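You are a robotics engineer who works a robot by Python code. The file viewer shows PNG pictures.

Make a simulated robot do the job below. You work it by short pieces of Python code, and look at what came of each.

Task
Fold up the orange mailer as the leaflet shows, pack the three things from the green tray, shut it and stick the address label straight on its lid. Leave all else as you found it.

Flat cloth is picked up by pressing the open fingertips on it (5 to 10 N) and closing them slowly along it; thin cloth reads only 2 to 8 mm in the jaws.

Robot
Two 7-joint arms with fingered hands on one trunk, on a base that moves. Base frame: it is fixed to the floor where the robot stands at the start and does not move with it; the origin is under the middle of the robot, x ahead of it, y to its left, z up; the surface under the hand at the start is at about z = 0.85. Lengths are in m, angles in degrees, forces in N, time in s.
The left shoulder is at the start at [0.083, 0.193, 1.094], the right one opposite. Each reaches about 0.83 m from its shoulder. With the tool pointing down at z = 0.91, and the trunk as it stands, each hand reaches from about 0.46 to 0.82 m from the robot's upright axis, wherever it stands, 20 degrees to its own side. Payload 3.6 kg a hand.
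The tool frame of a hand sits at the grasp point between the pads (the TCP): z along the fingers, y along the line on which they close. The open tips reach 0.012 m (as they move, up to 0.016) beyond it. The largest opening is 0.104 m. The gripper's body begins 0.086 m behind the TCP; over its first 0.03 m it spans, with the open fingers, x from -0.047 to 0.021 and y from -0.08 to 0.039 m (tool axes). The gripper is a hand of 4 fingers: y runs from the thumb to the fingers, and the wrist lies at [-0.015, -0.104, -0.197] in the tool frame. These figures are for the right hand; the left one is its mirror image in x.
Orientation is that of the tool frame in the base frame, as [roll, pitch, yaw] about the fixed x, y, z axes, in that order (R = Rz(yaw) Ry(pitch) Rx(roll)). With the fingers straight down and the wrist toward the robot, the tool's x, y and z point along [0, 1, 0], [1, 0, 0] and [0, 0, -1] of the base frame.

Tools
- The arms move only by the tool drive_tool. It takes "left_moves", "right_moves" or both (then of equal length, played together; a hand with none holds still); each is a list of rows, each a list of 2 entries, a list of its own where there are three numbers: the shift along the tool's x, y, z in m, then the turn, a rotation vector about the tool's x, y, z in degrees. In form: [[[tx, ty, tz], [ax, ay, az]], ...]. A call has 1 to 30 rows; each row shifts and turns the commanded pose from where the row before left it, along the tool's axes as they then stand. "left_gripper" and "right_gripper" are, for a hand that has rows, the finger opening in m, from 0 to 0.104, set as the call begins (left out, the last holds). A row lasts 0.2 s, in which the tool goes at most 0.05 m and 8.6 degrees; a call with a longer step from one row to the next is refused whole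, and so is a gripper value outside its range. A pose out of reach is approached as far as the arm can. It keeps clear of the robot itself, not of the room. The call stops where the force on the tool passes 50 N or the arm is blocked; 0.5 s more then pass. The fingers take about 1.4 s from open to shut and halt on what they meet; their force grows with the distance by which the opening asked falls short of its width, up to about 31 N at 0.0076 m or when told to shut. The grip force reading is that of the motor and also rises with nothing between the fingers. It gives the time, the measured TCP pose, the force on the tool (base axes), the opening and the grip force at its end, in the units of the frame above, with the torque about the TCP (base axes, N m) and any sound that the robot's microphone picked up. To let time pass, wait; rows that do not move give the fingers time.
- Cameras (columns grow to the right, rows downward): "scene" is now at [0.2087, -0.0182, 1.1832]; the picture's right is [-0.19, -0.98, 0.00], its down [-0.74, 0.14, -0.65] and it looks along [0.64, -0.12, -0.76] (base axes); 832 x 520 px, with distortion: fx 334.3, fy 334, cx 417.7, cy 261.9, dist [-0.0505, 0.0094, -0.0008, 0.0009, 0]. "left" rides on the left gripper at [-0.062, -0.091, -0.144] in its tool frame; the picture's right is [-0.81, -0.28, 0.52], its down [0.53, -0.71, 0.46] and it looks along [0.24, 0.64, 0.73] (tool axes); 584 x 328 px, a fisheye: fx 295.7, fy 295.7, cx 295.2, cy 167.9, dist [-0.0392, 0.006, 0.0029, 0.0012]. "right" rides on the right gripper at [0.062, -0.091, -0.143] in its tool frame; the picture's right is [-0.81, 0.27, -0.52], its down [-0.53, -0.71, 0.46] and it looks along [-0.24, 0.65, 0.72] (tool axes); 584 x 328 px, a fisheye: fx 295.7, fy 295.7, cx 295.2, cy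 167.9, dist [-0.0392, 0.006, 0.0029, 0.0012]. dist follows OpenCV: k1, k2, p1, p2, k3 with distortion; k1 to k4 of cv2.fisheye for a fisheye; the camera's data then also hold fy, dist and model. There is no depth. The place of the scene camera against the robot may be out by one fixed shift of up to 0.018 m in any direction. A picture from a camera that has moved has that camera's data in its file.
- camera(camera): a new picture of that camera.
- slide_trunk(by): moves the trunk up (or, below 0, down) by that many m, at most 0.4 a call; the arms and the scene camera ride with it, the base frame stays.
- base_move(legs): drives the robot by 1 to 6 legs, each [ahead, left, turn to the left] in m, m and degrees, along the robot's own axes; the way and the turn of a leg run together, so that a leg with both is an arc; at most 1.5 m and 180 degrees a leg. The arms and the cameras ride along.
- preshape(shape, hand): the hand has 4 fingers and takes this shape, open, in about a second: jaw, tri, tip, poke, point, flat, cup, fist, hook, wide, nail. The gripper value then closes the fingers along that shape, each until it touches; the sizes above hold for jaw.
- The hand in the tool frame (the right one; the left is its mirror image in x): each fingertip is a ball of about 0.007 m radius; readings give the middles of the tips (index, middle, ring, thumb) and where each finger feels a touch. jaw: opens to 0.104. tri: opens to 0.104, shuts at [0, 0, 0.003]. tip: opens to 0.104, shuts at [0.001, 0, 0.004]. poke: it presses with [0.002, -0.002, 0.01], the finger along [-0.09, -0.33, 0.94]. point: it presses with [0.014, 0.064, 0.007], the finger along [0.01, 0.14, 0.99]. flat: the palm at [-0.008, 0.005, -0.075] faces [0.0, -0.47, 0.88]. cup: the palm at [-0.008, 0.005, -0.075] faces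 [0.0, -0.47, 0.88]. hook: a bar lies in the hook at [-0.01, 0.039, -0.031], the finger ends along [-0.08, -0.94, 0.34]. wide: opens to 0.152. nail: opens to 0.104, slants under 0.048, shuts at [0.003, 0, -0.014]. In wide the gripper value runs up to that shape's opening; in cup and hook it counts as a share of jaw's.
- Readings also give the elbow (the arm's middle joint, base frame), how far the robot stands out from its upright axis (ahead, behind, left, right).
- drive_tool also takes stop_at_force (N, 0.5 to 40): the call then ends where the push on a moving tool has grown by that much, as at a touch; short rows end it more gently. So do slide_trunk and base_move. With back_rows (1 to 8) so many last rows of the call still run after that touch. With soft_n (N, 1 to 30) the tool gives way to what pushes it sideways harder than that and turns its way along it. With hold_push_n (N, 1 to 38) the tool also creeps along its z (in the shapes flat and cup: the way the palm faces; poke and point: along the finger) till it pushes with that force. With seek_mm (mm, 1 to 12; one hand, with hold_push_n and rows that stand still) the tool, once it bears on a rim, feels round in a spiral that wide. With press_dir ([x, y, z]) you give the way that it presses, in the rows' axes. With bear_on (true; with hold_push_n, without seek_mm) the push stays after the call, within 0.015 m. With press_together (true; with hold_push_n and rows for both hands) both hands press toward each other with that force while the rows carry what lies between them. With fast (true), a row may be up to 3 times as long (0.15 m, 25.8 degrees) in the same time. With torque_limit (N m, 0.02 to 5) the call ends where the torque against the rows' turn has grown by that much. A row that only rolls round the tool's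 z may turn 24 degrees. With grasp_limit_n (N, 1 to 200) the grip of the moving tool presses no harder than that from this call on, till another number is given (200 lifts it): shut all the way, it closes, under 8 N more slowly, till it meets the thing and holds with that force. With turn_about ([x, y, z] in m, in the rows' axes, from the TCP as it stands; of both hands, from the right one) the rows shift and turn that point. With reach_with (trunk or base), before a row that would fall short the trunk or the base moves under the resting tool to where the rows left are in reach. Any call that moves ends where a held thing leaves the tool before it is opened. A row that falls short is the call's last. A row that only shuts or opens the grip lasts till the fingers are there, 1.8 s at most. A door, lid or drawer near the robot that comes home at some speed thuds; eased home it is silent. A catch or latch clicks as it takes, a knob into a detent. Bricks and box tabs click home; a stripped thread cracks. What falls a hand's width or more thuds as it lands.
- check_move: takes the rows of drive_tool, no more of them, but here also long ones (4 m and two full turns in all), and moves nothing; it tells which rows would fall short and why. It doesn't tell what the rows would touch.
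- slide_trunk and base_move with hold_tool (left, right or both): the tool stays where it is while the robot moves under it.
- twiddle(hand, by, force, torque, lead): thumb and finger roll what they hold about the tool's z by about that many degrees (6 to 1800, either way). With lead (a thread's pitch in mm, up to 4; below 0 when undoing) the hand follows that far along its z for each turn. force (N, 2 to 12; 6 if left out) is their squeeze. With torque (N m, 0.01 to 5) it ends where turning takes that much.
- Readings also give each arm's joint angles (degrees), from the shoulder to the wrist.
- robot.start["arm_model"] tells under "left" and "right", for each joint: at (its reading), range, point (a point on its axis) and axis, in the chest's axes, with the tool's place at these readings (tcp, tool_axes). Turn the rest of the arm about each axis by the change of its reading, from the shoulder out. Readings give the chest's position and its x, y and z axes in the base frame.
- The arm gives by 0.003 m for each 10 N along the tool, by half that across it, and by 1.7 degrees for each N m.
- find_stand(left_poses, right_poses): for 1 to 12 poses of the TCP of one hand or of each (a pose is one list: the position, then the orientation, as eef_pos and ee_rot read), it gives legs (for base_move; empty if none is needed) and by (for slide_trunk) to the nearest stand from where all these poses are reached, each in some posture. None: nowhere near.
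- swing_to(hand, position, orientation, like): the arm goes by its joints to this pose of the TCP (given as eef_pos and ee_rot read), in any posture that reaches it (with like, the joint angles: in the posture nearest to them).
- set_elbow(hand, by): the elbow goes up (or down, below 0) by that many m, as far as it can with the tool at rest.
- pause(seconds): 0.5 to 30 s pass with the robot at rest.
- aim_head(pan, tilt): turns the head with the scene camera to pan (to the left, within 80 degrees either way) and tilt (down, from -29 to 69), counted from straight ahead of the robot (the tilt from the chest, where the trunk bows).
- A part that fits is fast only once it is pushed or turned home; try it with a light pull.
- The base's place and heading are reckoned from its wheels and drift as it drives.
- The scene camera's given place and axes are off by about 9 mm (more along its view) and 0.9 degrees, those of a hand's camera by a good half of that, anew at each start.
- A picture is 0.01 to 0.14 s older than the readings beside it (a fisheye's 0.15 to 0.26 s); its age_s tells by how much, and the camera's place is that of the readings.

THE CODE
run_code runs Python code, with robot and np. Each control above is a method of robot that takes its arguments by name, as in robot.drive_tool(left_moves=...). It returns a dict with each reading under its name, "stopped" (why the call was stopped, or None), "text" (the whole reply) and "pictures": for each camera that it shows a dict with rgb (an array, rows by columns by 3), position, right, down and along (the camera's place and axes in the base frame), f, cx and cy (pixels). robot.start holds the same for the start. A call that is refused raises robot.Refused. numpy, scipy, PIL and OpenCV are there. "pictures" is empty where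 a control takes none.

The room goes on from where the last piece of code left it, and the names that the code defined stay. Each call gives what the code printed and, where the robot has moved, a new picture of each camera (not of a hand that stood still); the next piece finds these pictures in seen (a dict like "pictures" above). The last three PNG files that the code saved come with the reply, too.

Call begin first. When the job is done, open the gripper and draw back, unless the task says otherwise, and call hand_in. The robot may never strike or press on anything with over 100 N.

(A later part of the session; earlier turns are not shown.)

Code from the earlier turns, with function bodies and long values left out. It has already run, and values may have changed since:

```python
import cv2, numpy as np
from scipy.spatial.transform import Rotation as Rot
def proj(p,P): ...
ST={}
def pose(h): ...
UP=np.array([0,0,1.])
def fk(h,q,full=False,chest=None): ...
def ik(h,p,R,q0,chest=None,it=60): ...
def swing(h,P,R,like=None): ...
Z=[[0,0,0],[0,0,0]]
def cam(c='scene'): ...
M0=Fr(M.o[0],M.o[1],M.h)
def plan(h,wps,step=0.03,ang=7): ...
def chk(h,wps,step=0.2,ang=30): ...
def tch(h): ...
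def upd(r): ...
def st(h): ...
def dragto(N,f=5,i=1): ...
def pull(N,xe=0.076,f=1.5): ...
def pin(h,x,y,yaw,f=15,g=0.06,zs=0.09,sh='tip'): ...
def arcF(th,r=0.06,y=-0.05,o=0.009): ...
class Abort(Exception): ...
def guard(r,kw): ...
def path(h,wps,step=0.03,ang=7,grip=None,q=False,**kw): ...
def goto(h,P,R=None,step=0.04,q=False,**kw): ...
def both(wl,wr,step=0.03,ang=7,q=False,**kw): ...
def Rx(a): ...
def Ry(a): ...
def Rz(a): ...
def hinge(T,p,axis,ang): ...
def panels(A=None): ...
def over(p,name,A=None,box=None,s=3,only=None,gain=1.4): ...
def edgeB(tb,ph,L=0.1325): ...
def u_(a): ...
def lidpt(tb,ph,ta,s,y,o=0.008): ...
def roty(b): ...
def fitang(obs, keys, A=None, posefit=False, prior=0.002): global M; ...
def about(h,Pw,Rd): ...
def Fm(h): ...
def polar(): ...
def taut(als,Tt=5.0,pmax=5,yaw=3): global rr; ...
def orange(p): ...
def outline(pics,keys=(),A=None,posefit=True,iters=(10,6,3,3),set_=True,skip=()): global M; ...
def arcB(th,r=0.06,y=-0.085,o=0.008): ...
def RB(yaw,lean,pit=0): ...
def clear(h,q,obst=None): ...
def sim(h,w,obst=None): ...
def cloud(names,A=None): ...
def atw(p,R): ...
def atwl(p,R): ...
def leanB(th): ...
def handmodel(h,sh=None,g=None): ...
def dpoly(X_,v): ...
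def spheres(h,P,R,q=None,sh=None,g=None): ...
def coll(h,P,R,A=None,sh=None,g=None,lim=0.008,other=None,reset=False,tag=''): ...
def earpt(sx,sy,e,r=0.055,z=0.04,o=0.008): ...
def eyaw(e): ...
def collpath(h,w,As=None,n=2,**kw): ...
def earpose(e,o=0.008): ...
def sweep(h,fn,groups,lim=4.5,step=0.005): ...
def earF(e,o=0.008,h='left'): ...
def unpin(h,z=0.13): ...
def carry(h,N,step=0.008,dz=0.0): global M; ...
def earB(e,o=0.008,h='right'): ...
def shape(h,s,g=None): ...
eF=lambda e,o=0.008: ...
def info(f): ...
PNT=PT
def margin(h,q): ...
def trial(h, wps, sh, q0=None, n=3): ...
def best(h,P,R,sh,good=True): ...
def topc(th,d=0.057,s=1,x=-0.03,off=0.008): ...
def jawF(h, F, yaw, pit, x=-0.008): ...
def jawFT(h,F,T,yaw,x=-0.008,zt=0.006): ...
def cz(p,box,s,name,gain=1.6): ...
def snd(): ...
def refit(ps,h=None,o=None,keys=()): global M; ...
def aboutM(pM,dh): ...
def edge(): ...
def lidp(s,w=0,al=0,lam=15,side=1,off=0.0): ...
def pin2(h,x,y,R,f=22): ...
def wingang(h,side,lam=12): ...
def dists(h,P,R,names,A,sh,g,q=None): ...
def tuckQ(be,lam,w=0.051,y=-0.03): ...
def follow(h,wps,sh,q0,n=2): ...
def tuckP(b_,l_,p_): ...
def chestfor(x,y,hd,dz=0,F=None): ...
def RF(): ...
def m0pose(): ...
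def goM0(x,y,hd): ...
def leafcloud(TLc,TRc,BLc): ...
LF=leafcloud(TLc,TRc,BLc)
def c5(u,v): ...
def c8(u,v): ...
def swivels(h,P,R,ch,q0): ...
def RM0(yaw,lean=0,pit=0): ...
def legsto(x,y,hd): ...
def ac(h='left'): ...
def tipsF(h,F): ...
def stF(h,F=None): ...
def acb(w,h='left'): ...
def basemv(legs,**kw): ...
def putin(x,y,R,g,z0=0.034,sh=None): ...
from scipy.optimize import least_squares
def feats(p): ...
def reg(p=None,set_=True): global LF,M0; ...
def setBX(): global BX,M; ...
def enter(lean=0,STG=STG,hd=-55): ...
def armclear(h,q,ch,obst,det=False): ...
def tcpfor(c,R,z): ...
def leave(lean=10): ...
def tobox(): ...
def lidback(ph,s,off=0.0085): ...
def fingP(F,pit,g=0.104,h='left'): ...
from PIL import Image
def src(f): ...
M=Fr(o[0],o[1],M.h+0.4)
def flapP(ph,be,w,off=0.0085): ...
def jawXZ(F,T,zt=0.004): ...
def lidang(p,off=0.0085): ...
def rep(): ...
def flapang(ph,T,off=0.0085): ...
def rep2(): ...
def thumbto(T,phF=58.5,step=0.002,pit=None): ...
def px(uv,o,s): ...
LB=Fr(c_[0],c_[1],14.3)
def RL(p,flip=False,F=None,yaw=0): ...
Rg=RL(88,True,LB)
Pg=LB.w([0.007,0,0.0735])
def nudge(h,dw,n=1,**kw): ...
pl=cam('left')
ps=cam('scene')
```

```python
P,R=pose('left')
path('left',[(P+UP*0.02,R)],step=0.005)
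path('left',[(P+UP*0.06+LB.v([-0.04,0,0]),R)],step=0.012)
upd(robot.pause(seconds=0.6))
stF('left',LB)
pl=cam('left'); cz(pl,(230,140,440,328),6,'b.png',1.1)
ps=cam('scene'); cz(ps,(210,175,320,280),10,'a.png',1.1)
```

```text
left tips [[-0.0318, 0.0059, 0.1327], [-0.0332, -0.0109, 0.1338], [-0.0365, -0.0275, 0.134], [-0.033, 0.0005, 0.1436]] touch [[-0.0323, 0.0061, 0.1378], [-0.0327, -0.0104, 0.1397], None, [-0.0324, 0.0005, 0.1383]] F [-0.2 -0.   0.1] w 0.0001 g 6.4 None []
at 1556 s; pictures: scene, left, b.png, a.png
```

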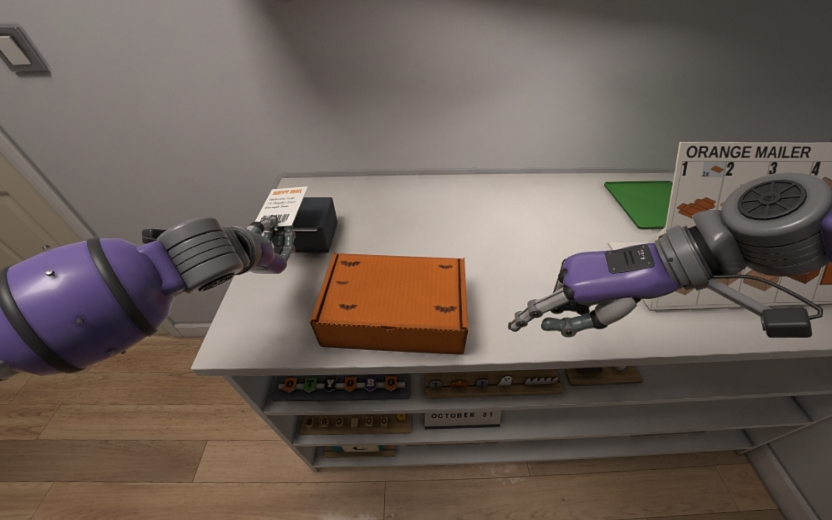

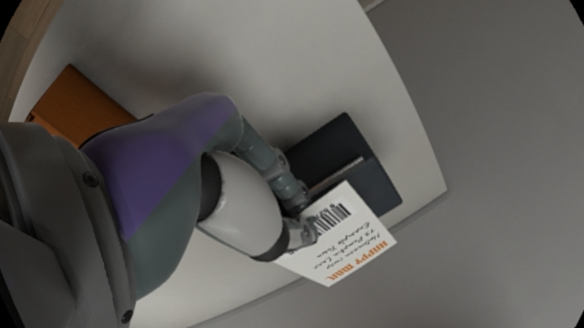

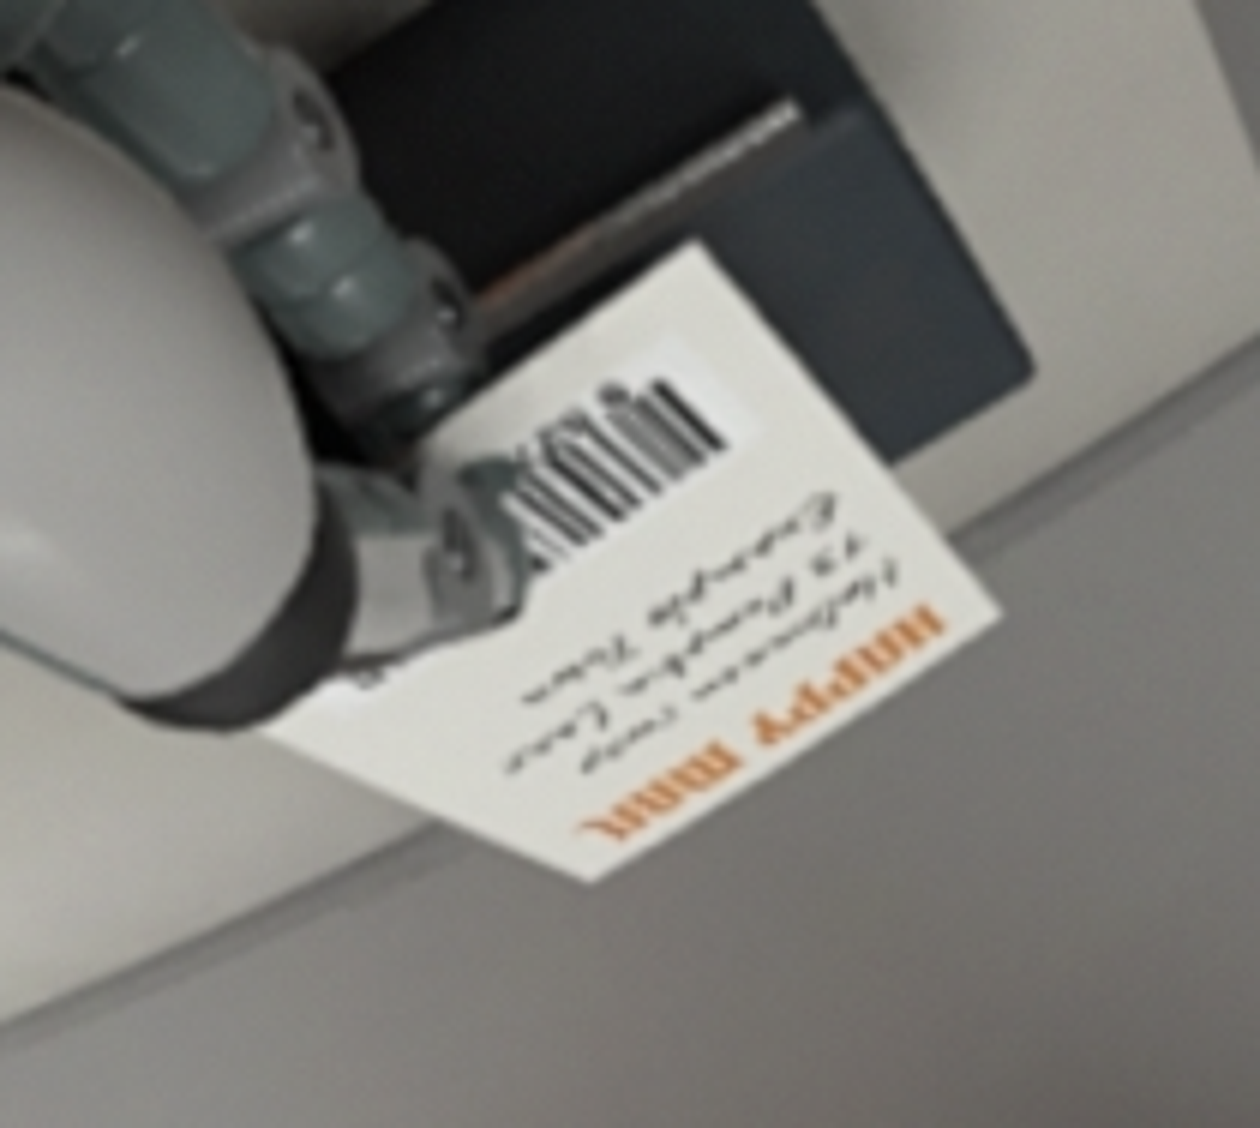

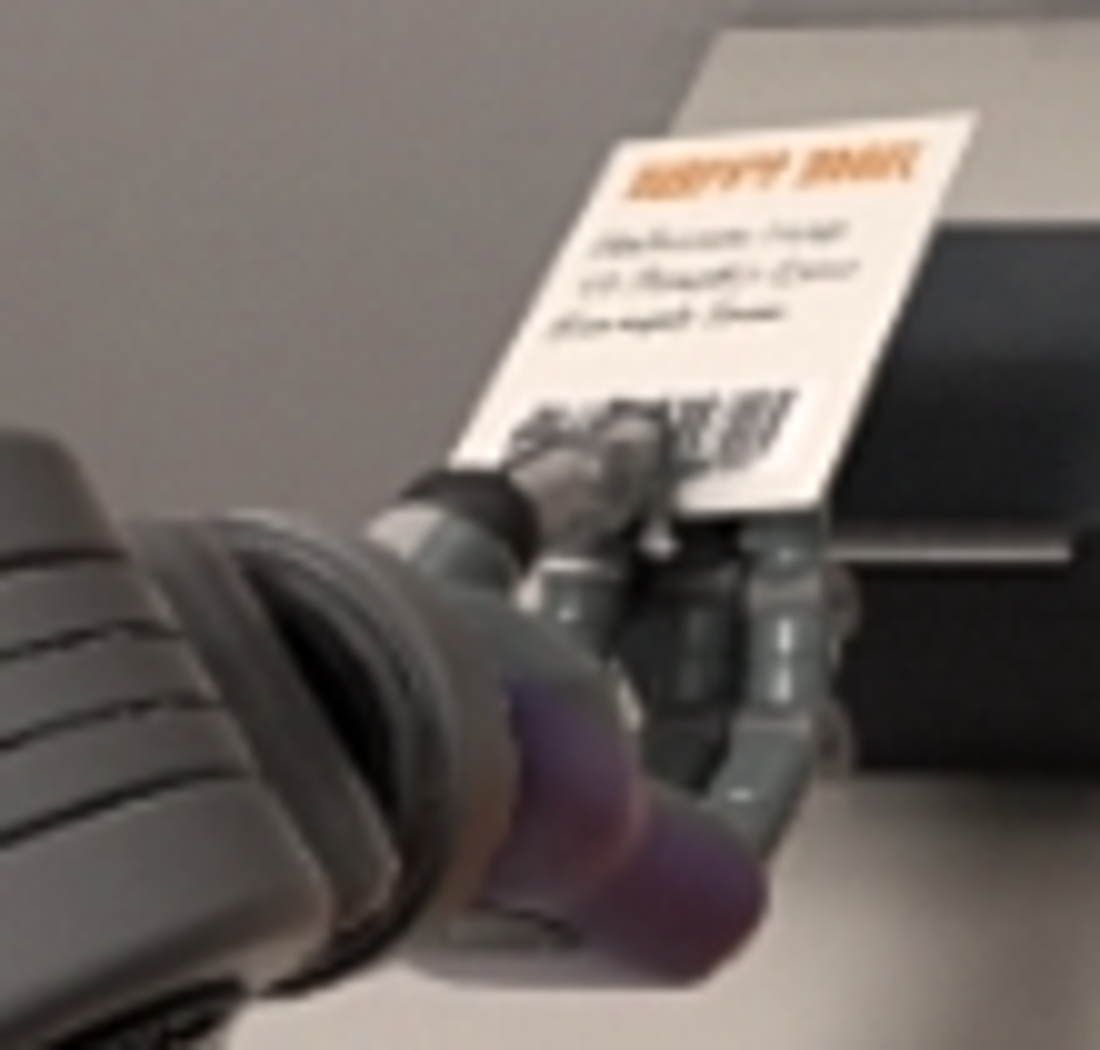

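```python
LW,LL=0.0765,0.114
LPT={'BL':np.array([0,LW/2,0]),'BR':np.array([0,-LW/2,0]),'TL':np.array([LL,LW/2,0]),'TR':np.array([LL,-LW/2,0])}
def labfit(obs,P0,R0):
    def rs(x):
        R=Rot.from_rotvec(x[3:])*R0
        return np.concatenate([np.ravel(proj(p_,P0+x[:3]+R.apply(LPT[k])))-np.array(uv) for p_,k,uv in obs])
    s_=least_squares(rs,np.zeros(6),x_scale=[.01]*3+[.1]*3)
    return P0+s_.x[:3],Rot.from_rotvec(s_.x[3:])*R0,s_.fun
P,R=pose('left')
obs=[(pl,'BL',px((695,240),(230,140),6)),(pl,'TL',px((1003,613),(230,140),6)),(pl,'TR',px((592,885),(230,140),6)),
     (ps,'TL',px((619,143),(210,175),10)),(ps,'TR',px((980,110),(210,175),10)),(ps,'BR',px((818,506),(210,175),10))]
Pl_,Rl_,fun=labfit(obs,P+LB.v([-0.007,0,0.002]),LB.R)
print(fun.round(2)); print(LB.l(Pl_),(LB.R.inv()*Rl_).as_euler('xyz',degrees=True))
LT_p=R.inv().apply(Pl_-P); LT_R=R.inv()*Rl_
print('in tool',LT_p, LT_R.as_matrix().round(3))
def handfor(far,slope,yaw=0,roll=0):
    Rl=M.R*Rot.from_euler('z',yaw,degrees=True)*Rot.from_euler('y',slope,degrees=True)*Rot.from_euler('x',roll,degrees=True)
    o_=M.w(far)-Rl.apply([LL,0,0]); Rh=Rl*LT_R.inv()
    return o_-Rh.apply(LT_p),Rh
for sl in (14,16,18,20):
    Ph,Rh=handfor([0.057,-0.021,0.0785],sl)
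    print(sl,M.l(Ph).round(4),np.degrees(np.arccos(-Rh.apply([0,0,1])[2])).round(1)); coll('left',Ph,Rh,g=0.0,reset=True,lim=0.015)
    coll('left',Ph,Rh,g=0.008,reset=True,lim=0.015)
chk('left',[handfor([0.1,0.1,0.13],5),handfor([0.057,-0.021,0.12],17),handfor([0.057,-0.021,0.0785],17)])
```

```text
[-0.12 -0.15 -0.2   0.22 -0.06 -0.4  -0.1  -0.36 -0.17 -0.23 -0.18 -0.49]
[-0.0431  0.0015  0.1368] [-6.3117 -3.7294 -0.7344]
in tool [-0.0016  0.0003 -0.0071] [[ 0.01  -0.995 -0.104]
 [-0.098  0.102 -0.99 ]
 [ 0.995  0.02  -0.096]]
14 [-0.0468 -0.0225  0.1038] 70.5
 ikerr 0.000 lim j6 12 | F:index 8,middle 2,ring 5 ; L:index 8,index2 9,middle 3,ring 5 ; T:index 8,index2 11,middle 3,ring 5
 ikerr 0.000 lim j6 12 | F:index 5,index2 12,middle -0,ring 2 ; L:index 4,index2 5,middle 0,ring 2 ; T:index 4,index2 7,middle 0,ring 2
16 [-0.0459 -0.0225  0.1074] 68.5
 ikerr 0.000 lim j6 11 | F:index 12,middle 6,ring 10 ; L:index 12,index2 13,middle 7,ring 10 ; T:index 12,index2 15,middle 7,ring 10
 ikerr 0.000 lim j6 11 | F:index 10,middle 4,ring 7 ; L:index 9,index2 9,middle 5,ring 7 ; T:index 9,index2 11,middle 5,ring 7
18 [-0.0448 -0.0225  0.111 ] 66.5
 ikerr 0.000 lim j6 10 | F:middle 11,ring 15 ; L:middle 11,ring 14 ; T:middle 11,ring 14
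 ikerr 0.000 lim j6 10 | F:index 14,middle 8,ring 12 ; L:index 13,index2 14,middle 9,ring 11 ; T:index 13,index2 15,middle 9,ring 11
20 [-0.0436 -0.0225  0.1145] 64.5
 ikerr 0.000 lim j6 9 | 
 ikerr 0.000 lim j6 9 | F:middle 13 ; L:middle 13 ; T:middle 13
every row is in reach
left fingertips at the last pose, as now bent (base frame): [[0.447, -0.211, 0.954], [0.45, -0.227, 0.953], [0.45, -0.244, 0.953], [0.452, -0.217, 0.965]]
at 1556 s; pictures: scene
```

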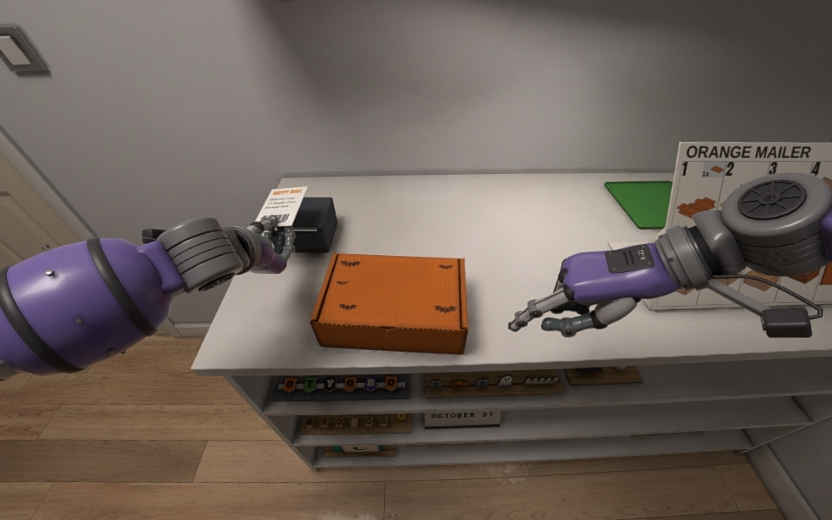

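```python
SL=15
wps=[handfor([0.13,0.13,0.135],4),handfor([0.075,0.03,0.125],11),handfor([0.057,-0.021,0.103],SL)]
for k,(P,R) in enumerate(wps): coll('left',P,R,g=0.0,reset=(k==0),lim=0.02,other=pose('right'))
path('left',wps,step=0.02,ang=4)
upd(robot.pause(seconds=0.6))
st('left'); print(ST['left_joint angles'])
pl=cam('left'); ps=cam('scene'); pr=cam('right')
def labnow():
    P,R=pose('left'); return P+R.apply(LT_p),R*LT_R
def drawlab(p_,name,box,s,Pl=None,Rl=None,gain=1.1,target=True):
    over(p_,name,box=box,s=s,only=['L'],gain=gain)
    im=np.array(Image.open(name)); s2=im.shape[1]/(box[2]-box[0])
    if Pl is None: Pl,Rl=labnow()
    def poly(pts,col):
        q=[]
        for i in range(4):
            for t_ in np.linspace(0,1,8,endpoint=False):
                uv=np.ravel(proj(p_,pts[i]*(1-t_)+pts[(i+1)%4]*t_)); q.append([(uv[0]+.5-box[0])*s2,(uv[1]+.5-box[1])*s2])
        cv2.polylines(im,[np.round(np.array(q)*8).astype(np.int32)],True,col,1,cv2.LINE_AA,3)
    poly([Pl+Rl.apply(LPT[k]) for k in ('BL','TL','TR','BR')],(0,0,255))
    if target: poly([M.w(np.array([-0.057,-0.021,0.0778])+LPT[k]) for k in ('BL','TL','TR','BR')],(0,255,0))
    Image.fromarray(im).save(name)
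drawlab(ps,'a.png',(290,230,490,370),6); drawlab(pl,'b.png',(200,110,480,328),5)
```

```text
ikerr 0.000 lim j4 23 | 
 ikerr 0.000 lim j6 13 | 
 ikerr 0.000 lim j6 8 | 
left tips [[-0.0429, -0.0148, 0.1256], [-0.0406, -0.0213, 0.1356]] touch [[-0.0408, -0.0153, 0.1297], [-0.0428, -0.0313, 0.1306], None, [-0.0421, -0.0214, 0.1307]] F [-0.2  0.   0.1] w 0.0001 g 7.2 |  []
[60.1, 26.3, -63.3, 121.4, 18.7, -107.6, -112.6]
box (290, 230, 490, 370) scale 6
box (200, 110, 480, 328) scale 5
at 1560 s; pictures: scene, left, a.png, b.png
```

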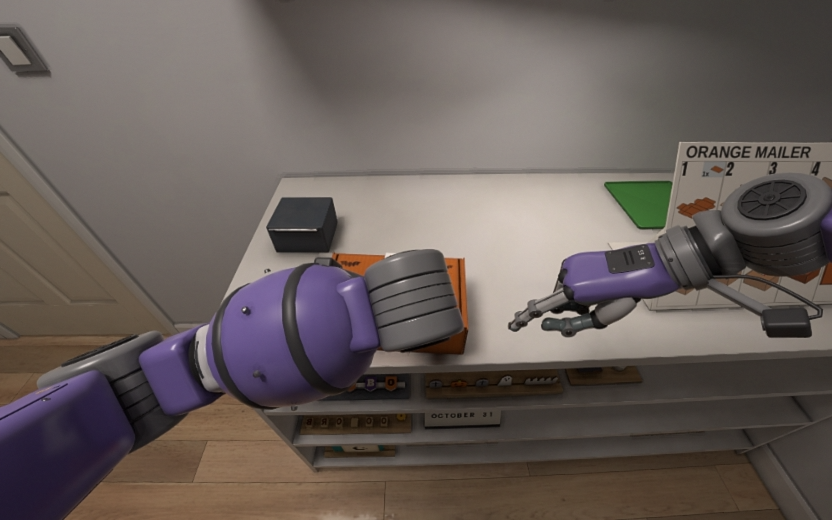

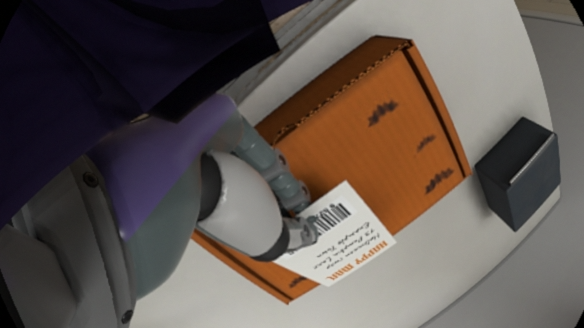

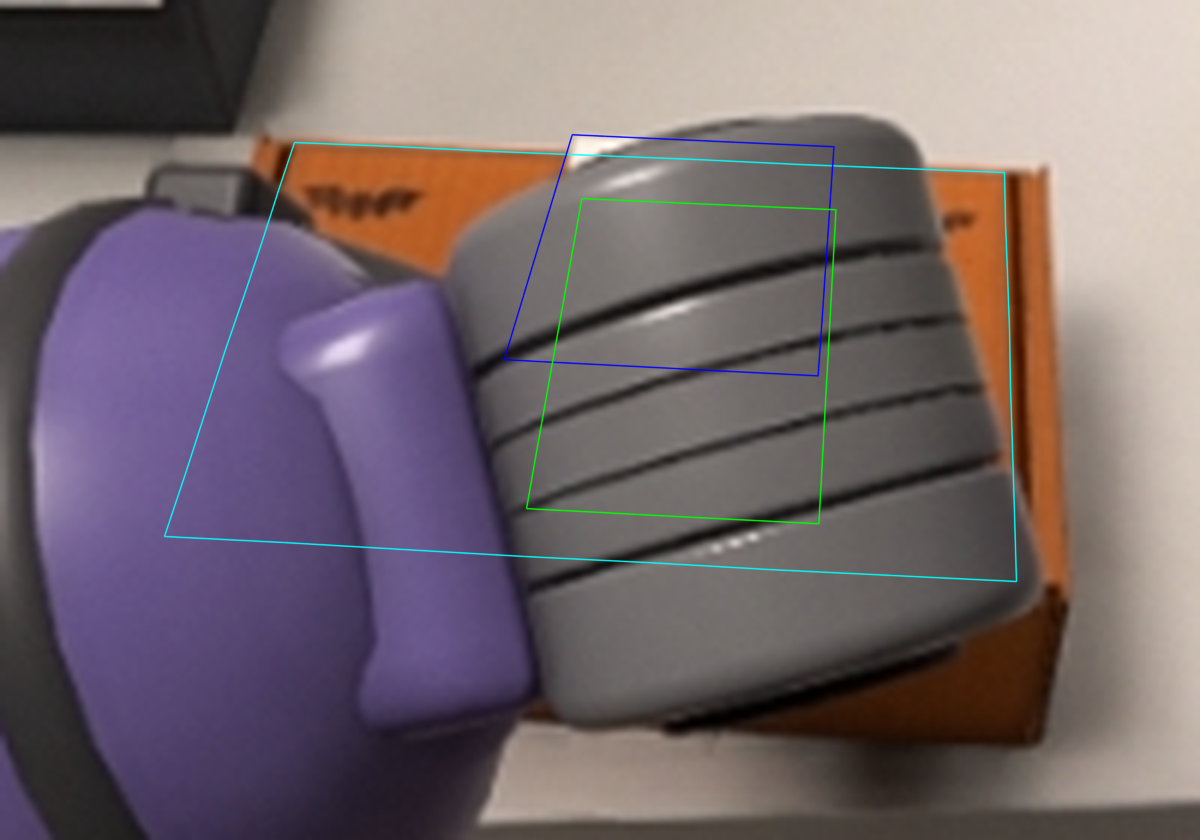

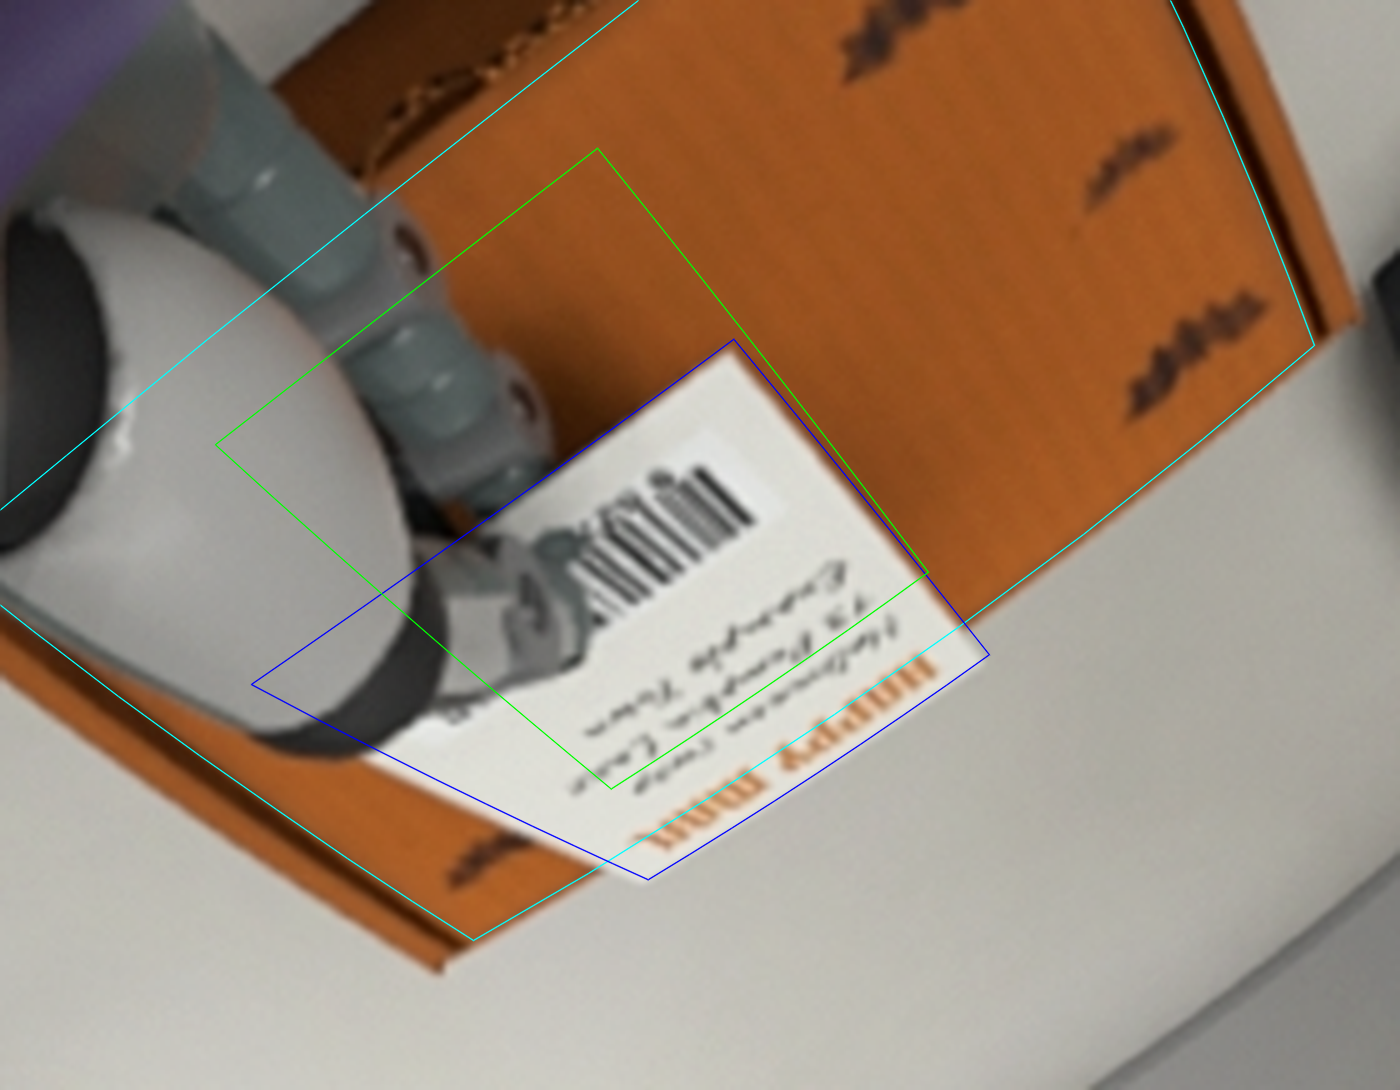

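```python
Pr,Rr_=PNT('right',[0.040,-0.021,0.135],85,10)
wr_=[PNT('right',[-0.02,-0.2,0.17],85,8),PNT('right',[0.04,-0.12,0.15],85,10),(Pr,Rr_)]
for k,(P,R) in enumerate(wr_+[PNT('right',[0.04,-0.021,0.085],85,10)]): coll('right',P,R,reset=(k==0),lim=0.04,other=pose('left'))
chk('right',wr_+[PNT('right',[0.04,-0.021,0.085],85,10)])
Ph,Rh=handfor([0.057,-0.021,0.0778],SL)
chk('left',[(Ph,Rh),(Ph+Rh.apply([0,0,-0.03]),Rh),(Ph+M.v([-0.04,0,0.05]),Rh)])
print(ST['trunk travel left (down, up)'])
```

```text
ikerr 0.000 lim j2 5 | 
 ikerr 0.058 lim j1 0 | 
 ikerr 0.127 lim j1 0 | 
 ikerr 0.155 lim j1 0 | B:index 36,index2 29,middle 27,ring 29 ; L:index 17,index2 2,thumb 16,thumb2 16,middle 23,ring 29 ; eBr:thumb 34,thumb2 40,middle 38,ring 39 ; Sr:thumb 30,middle 36,ring 37 ; Pr:thumb 27,thumb2 33,middle 32,ring 34 ; Ir:thumb 27,thumb2 33,middle 32,ring 34 ; Wr:thumb 26,thumb2 31,middle 31,ring 34
right hand would fall short: row 2, 3, 4 (row 2: joint 1, 2 at its end (1 is at the shoulder); short by 0.046 m and 1.0 degrees; another posture of the arm reaches the last pose; with reach_with the robot looks for a place from which the rows are in reach)
right fingertips at the last pose, as now bent (base frame): [[0.529, -0.2, 0.935], [0.562, -0.274, 0.98], [0.577, -0.276, 0.985], [0.529, -0.235, 0.957]]
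every row is in reach
left fingertips at the last pose, as now bent (base frame): [[0.407, -0.221, 1.0], [0.41, -0.237, 0.999], [0.41, -0.254, 0.999], [0.412, -0.227, 1.011]]
[-0.488, 0.048]
at 1560 s; pictures: scene
```

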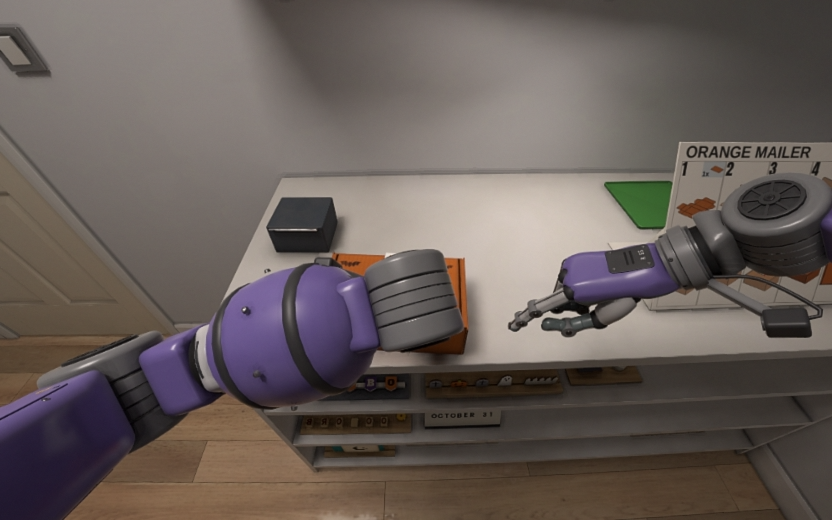

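```python
print(ST['right_joint angles'], M.l(ST['right_elbow']), M.l(pose('right')[0]))
for yw,pt_ in [(85,10),(70,15),(60,20),(45,15),(75,25)]:
    P,R=PNT('right',[0.04,-0.021,0.09],yw,pt_)
    print(yw,pt_,best('right',P,R,(0,0,0)))
    P,R=PNT('right',[-0.02,-0.2,0.17],yw,pt_)
    print('    stage',best('right',P,R,(0,0,0)))
print(M.l(M0.w([0.072,-0.378,0.265])),M.l(M0.w([-0.079,-0.376,0])))
```

```text
[-43.3, 131.0, 33.9, 109.1, -19.1, 29.3, 93.9] [-0.3167 -0.5065  0.4972] [-0.1169 -0.2333  0.1512]
85 10 [(35, [83, 12, -67, 45, 105, -64, -72]), (35, [83, 12, -67, 45, -75, 64, 108])]
    stage [(41, [83, 43, -63, 73, 114, -74, -69]), (37, [79, 42, -55, 73, -71, 78, 112])]
70 15 [(47, [76, 24, -69, 69, 97, -46, -49]), (46, [75, 23, -67, 69, 96, -47, -49])]
    stage [(53, [68, 50, -50, 89, 106, -62, -53]), (52, [68, 50, -49, 89, 105, -63, -53])]
60 20 [(52, [74, 29, -73, 81, 88, -31, -32]), (52, [73, 29, -72, 81, 87, -31, -32])]
    stage [(45, [73, 60, -65, 99, 112, -40, -48]), (45, [62, 57, -49, 99, 104, -47, -45])]
45 15 [(50, [73, 30, -74, 94, 47, -38, 17]), (50, [67, 28, -66, 94, 46, -42, 11])]
    stage [(31, [75, 65, -69, 113, 78, -35, -4]), (31, [70, 63, -62, 113, 77, -38, -5])]
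75 25 [(44, [72, 21, -63, 59, 114, -49, -74]), (43, [71, 20, -61, 59, -67, 50, 107])]
    stage [(52, [66, 48, -49, 80, -60, 63, 109]), (50, [64, 47, -44, 80, -64, 65, 110])]
[ 0.1866 -0.4712  0.265 ] [ 0.0362 -0.485   0.    ]
at 1560 s; pictures: none, as the robot has not moved
```

```python
qa=np.array(ST['right_joint angles'])
Ps_,Rs_=PNT('right',[-0.10,-0.22,0.19],70,22)
qb,e_=ik('right',Ps_,Rs_,[60,55,-45,95,-55,55,105]); print(qb.round(0),e_)
LFw=np.array([M0.w(x) for x in LF[::7]]) if np.abs(LF[:,2]).max()<0.5 else LF[::7]
print(LFw.min(0),LFw.max(0))
Pl0,Rl0=pose('left'); sL=spheres('left',Pl0,Rl0,np.array(ST['left_joint angles']))
for t_ in np.linspace(0,1,7):
    q_=qa+(qb-qa)*t_; o_=fk('right',q_)
    P_=o_[0]; R_=o_[1] if isinstance(o_[1],Rot) else Rot.from_matrix(o_[1])
    nm,C_,r_=spheres('right',P_,R_,q_)
    dl=(np.linalg.norm(C_[:,None]-LFw[None],axis=2).min(1)-r_).min()
    do=(np.linalg.norm(C_[:,None]-sL[1][None],axis=2)-r_[:,None]-sL[2][None]).min()
    print(round(t_,2),M.l(P_).round(3),'leaflet %.3f left %.3f minz %.3f'%(dl,do,(C_[:,2]-r_).min()-0.85))
```

```text
[ 57.  68. -48. 106. -59.  50. 119.] 0.00018613643877798605
[ 0.6191 -1.0597  0.853 ] [ 0.8787 -0.6123  1.1152]
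0.0 [-0.119 -0.233  0.151] leaflet 0.276 left 0.094 minz 0.153
0.17 [-0.11  -0.335  0.181] leaflet 0.248 left 0.195 minz 0.179
0.33 [-0.123 -0.401  0.195] leaflet 0.234 left 0.254 minz 0.195
0.5 [-0.137 -0.424  0.189] leaflet 0.236 left 0.277 minz 0.194
0.67 [-0.137 -0.405  0.174] leaflet 0.234 left 0.264 minz 0.184
0.83 [-0.124 -0.352  0.164] leaflet 0.237 left 0.216 minz 0.179
1.0 [-0.106 -0.28   0.167] leaflet 0.257 left 0.147 minz 0.184
at 1560 s; pictures: none, as the robot has not moved
```

```python
swing('right',Ps_,Rs_,like=[float(v) for v in qb])
print(ST['right_joint angles']); st('left')
YW,PI_=70,22
wr_=[PNT('right',[0.02,-0.15,0.16],YW,PI_),PNT('right',[0.04,-0.06,0.14],YW,PI_)]
for k,(P,R) in enumerate(wr_+[PNT('right',[0.04,-0.021,0.085],YW,PI_)]): coll('right',P,R,reset=(k==0),lim=0.03,other=pose('left'))
chk('right',wr_+[PNT('right',[0.04,-0.021,0.085],YW,PI_)])
```

```text
t1564
 l p[0.4459, -0.2166, 0.9802] r[-110.5, 6.1, -79.5] F[0.1, 0.2, -0.1] w0.0001 g7.0
 r p[0.4404, -0.4825, 1.018] r[158.2, -0.1, 172.0] F[0.7, 0.4, 0.7] w0.0960 g0.0
  left_touch: [[-0.006, -0.0009, 0.0042], [0.01, -0.002, 0.004], None, [-0.0002, -0.0024, 0.0032]]
[56.1, 67.8, -45.8, 106.5, -59.7, 51.2, 119.5]
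left tips [[-0.0429, -0.0149, 0.1257], [-0.0406, -0.0214, 0.1357]] touch [[-0.0412, -0.0154, 0.1302], [-0.0414, -0.0314, 0.1296], None, [-0.0417, -0.0213, 0.1313]] F [ 0.1  0.2 -0.1] w 0.0001 g 7.0 |  []
 ikerr 0.000 lim j7 52 | 
 ikerr 0.000 lim j7 46 | 
 ikerr 0.000 lim j2 45 | B:index2 30,middle 29,ring 22 ; L:index 16,index2 2,thumb 4,thumb2 4,middle 13,ring 17 ; eFr:thumb 28 ; eBr:thumb 22,middle 22,ring 22 ; Sr:thumb 12,middle 20,ring 18 ; Pr:thumb 9,thumb2 29,middle 15,ring 15 ; Ir:thumb 9,thumb2 29,middle 15,ring 15 ; Wr:thumb 10,thumb2 25,middle 14,ring 17
every row is in reach
right fingertips at the last pose, as now bent (base frame): [[0.531, -0.2, 0.936], [0.542, -0.288, 0.963], [0.556, -0.295, 0.967], [0.521, -0.238, 0.949]]
at 1564 s; pictures: scene, right
```

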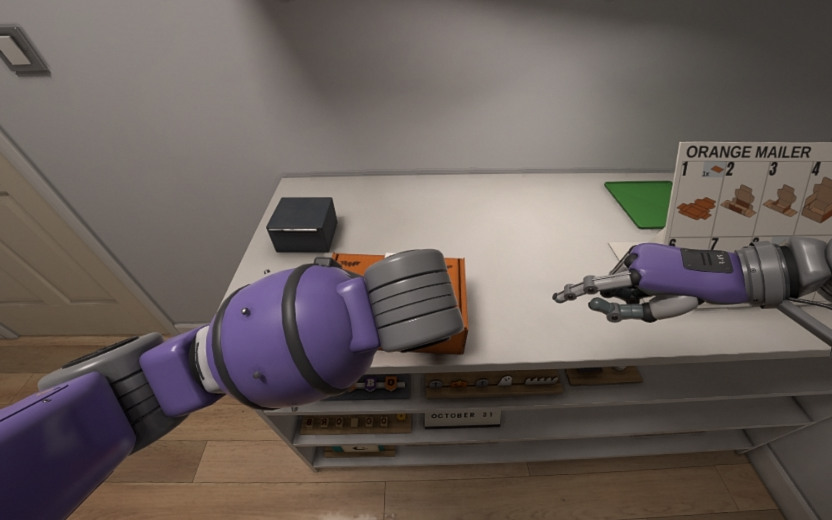

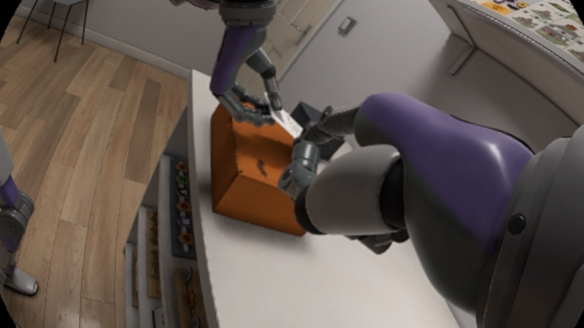

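```python
YW,PI_=72,6
wr_=[PNT('right',[0.0,-0.16,0.16],YW,12),PNT('right',[0.07,-0.10,0.13],YW,PI_)]
for k,(P,R) in enumerate(wr_+[PNT('right',[0.04,-0.021,0.085],YW,PI_)]): coll('right',P,R,reset=(k==0),lim=0.02,other=pose('left'))
chk('right',wr_+[PNT('right',[0.04,-0.021,0.085],YW,PI_)])
path('right',wr_,step=0.025)
upd(robot.pause(seconds=0.5)); print(ST['right_joint angles']); st('right')
pl=cam('left'); pr=cam('right')
drawlab(pr,'c.png',(190,40,400,230),6); cz(pl,(230,140,440,328),6,'b.png',1.1)
```

```text
ikerr 0.000 lim j7 43 | 
 ikerr 0.000 lim j7 45 | 
 ikerr 0.000 lim j7 35 | L:index 18,index2 2
every row is in reach
right fingertips at the last pose, as now bent (base frame): [[0.531, -0.2, 0.936], [0.546, -0.277, 0.985], [0.561, -0.282, 0.991], [0.523, -0.233, 0.96]]
[83.2, 24.4, -62.2, 60.6, -84.4, 64.0, 126.9]
right tips [[0.0701, -0.1032, 0.1303], [0.0555, -0.1329, 0.1543]] touch [None, None, None, None] F [ 0.1  0.3 -0.1] w 0.096 g 0.0 |  []
box (190, 40, 400, 230) scale 6
at 1566 s; pictures: scene, right, c.png, b.png
```

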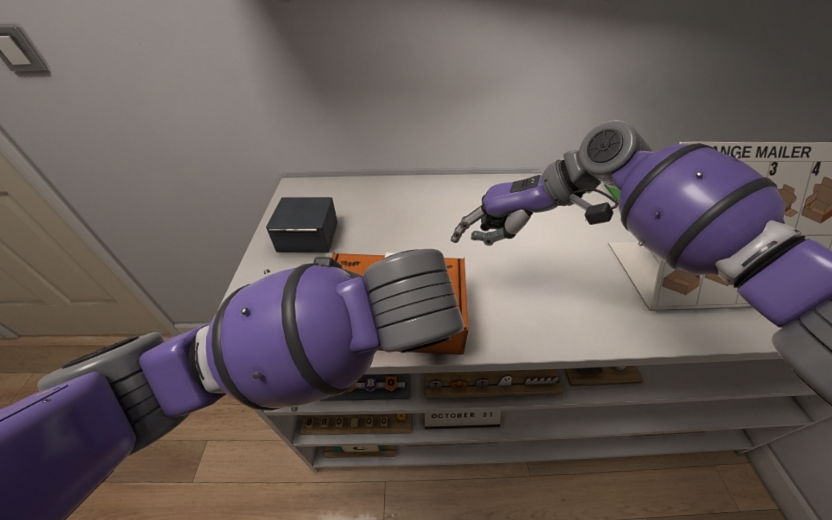

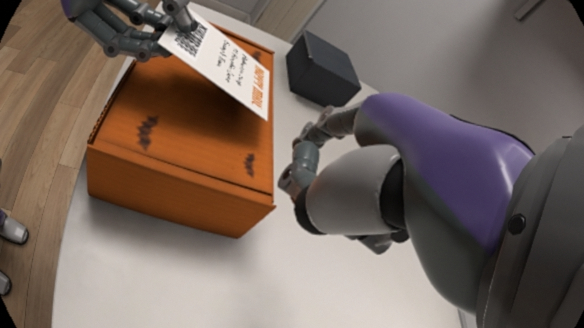

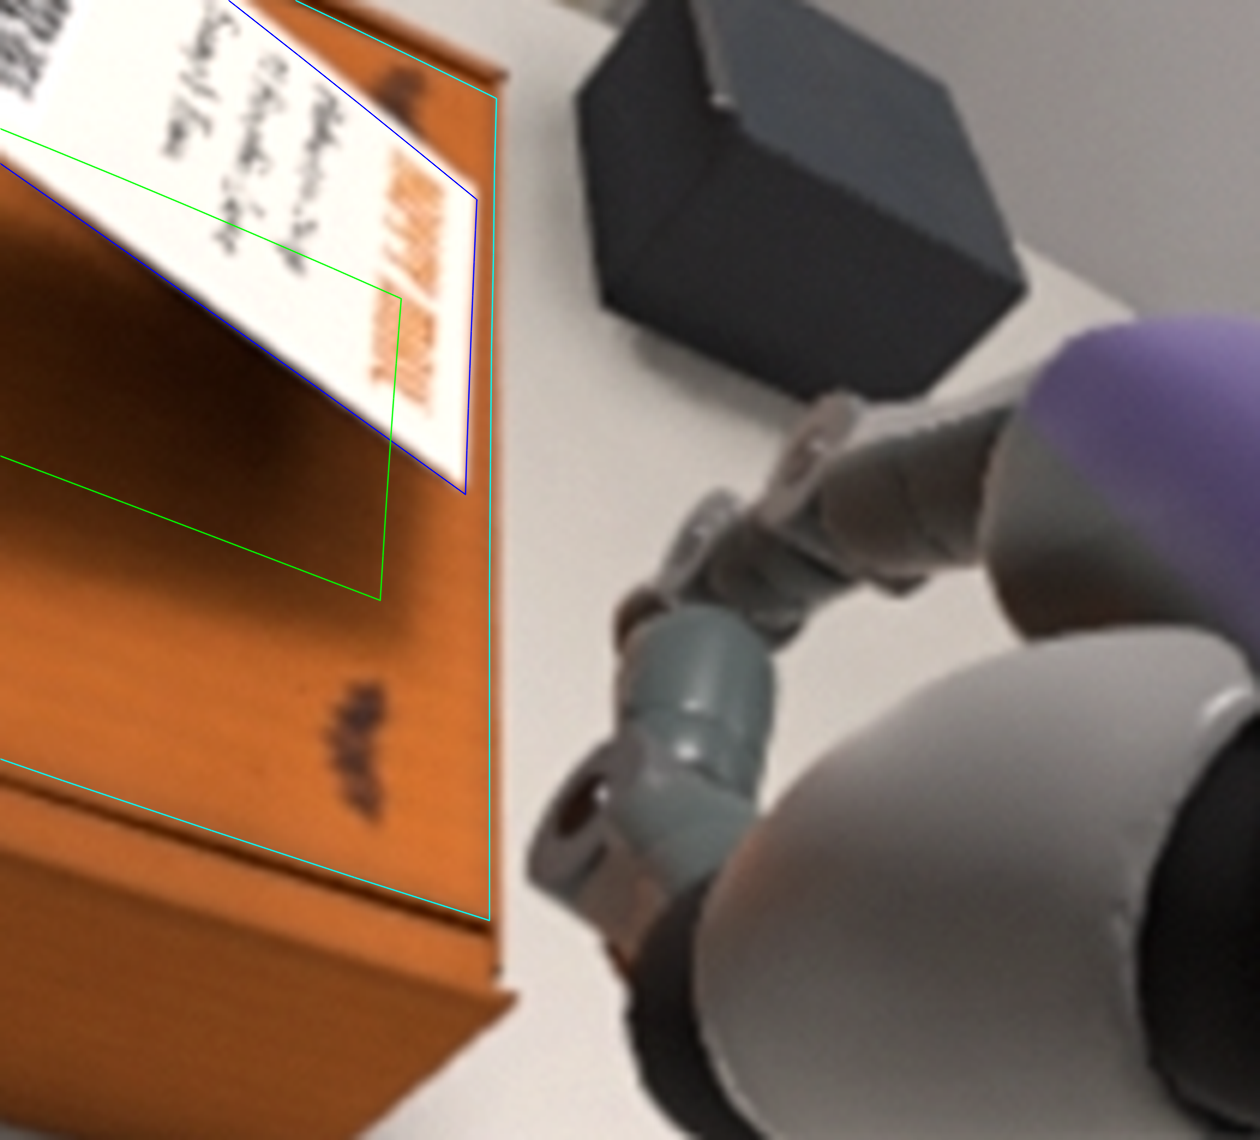

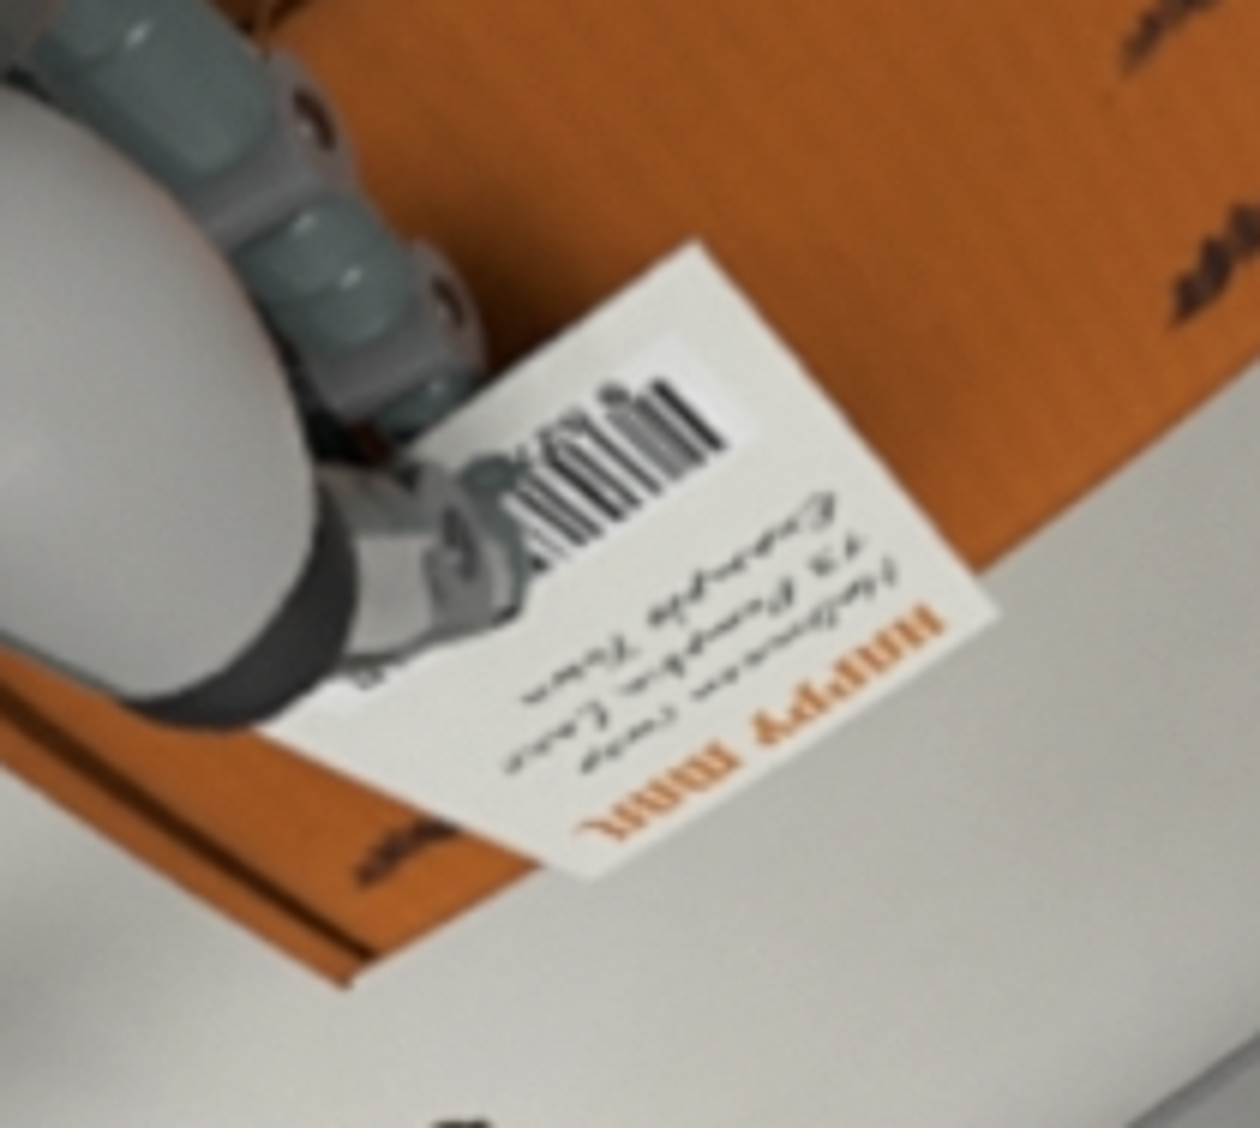

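```python
def topv(p_,name,z=0.0775,res=0.00025,gain=1.3,lab=None):
    xs=np.arange(0.095,-0.095,-res); ys=np.arange(0.14,-0.14,-res)
    G=np.stack(np.meshgrid(xs,ys,indexing='ij'),-1).reshape(-1,2)
    Wp=M.o+M.R.apply(np.c_[G,np.full(len(G),z)])
    uv=np.array(proj(p_,Wp)).reshape(len(xs),len(ys),2).astype(np.float32)
    im=cv2.remap(np.ascontiguousarray(p_['rgb']),uv[...,0],uv[...,1],cv2.INTER_CUBIC)
    im=np.clip(im.astype(float)*gain,0,255).astype(np.uint8)
    f=lambda x,y:(int(round((0.14-y)/res)),int(round((0.095-x)/res)))
    for x in (-0.0765,0.0785): cv2.line(im,f(x,0.14),f(x,-0.14),(0,255,255),1)
    for y in (-0.1115,0.1115): cv2.line(im,f(0.095,y),f(-0.095,y),(0,255,255),1)
    cv2.rectangle(im,f(0.057,-0.021+LW/2),f(-0.057,-0.021-LW/2),(0,255,0),1)
    Image.fromarray(im).save(name); return im
topv(pl,'b.png'); topv(pr,'c.png')
obs=[(pl,'BL',px((695,240),(230,140),6)),(pl,'TL',px((1003,613),(230,140),6)),(pl,'TR',px((592,885),(230,140),6)),
     (pr,'TL',px((477,199),(190,40),6)),(pr,'TR',px((466,492),(190,40),6)),(pr,'BR',(156.5,41.5))]
Pl_,Rl_,fun=labfit(obs,*labnow()); print(fun.round(2))
for nm,(a_,b_) in {'fit':(Pl_,Rl_),'model':labnow()}.items():
    print(nm,{k:M.l(a_+b_.apply(LPT[k])).round(4).tolist() for k in LPT},(M.R.inv()*b_).as_euler('xyz',degrees=True).round(2))
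```

```text
[ 0.16 -0.25 -0.58  0.25 -0.86  0.01 -0.24 -0.79 -0.27 -0.67  1.21  0.76]
fit {'BL': [-0.053, 0.0177, 0.135], 'BR': [-0.0535, -0.0588, 0.1351], 'TL': [0.057, 0.0169, 0.105], 'TR': [0.0564, -0.0596, 0.105]} [-0.03 15.29 -0.42]
model {'BL': [-0.0521, 0.0185, 0.1328], 'BR': [-0.0525, -0.058, 0.1324], 'TL': [0.058, 0.0181, 0.1034], 'TR': [0.0577, -0.0584, 0.103]} [ 0.32 14.95 -0.2 ]
at 1566 s; pictures: b.png, c.png
```

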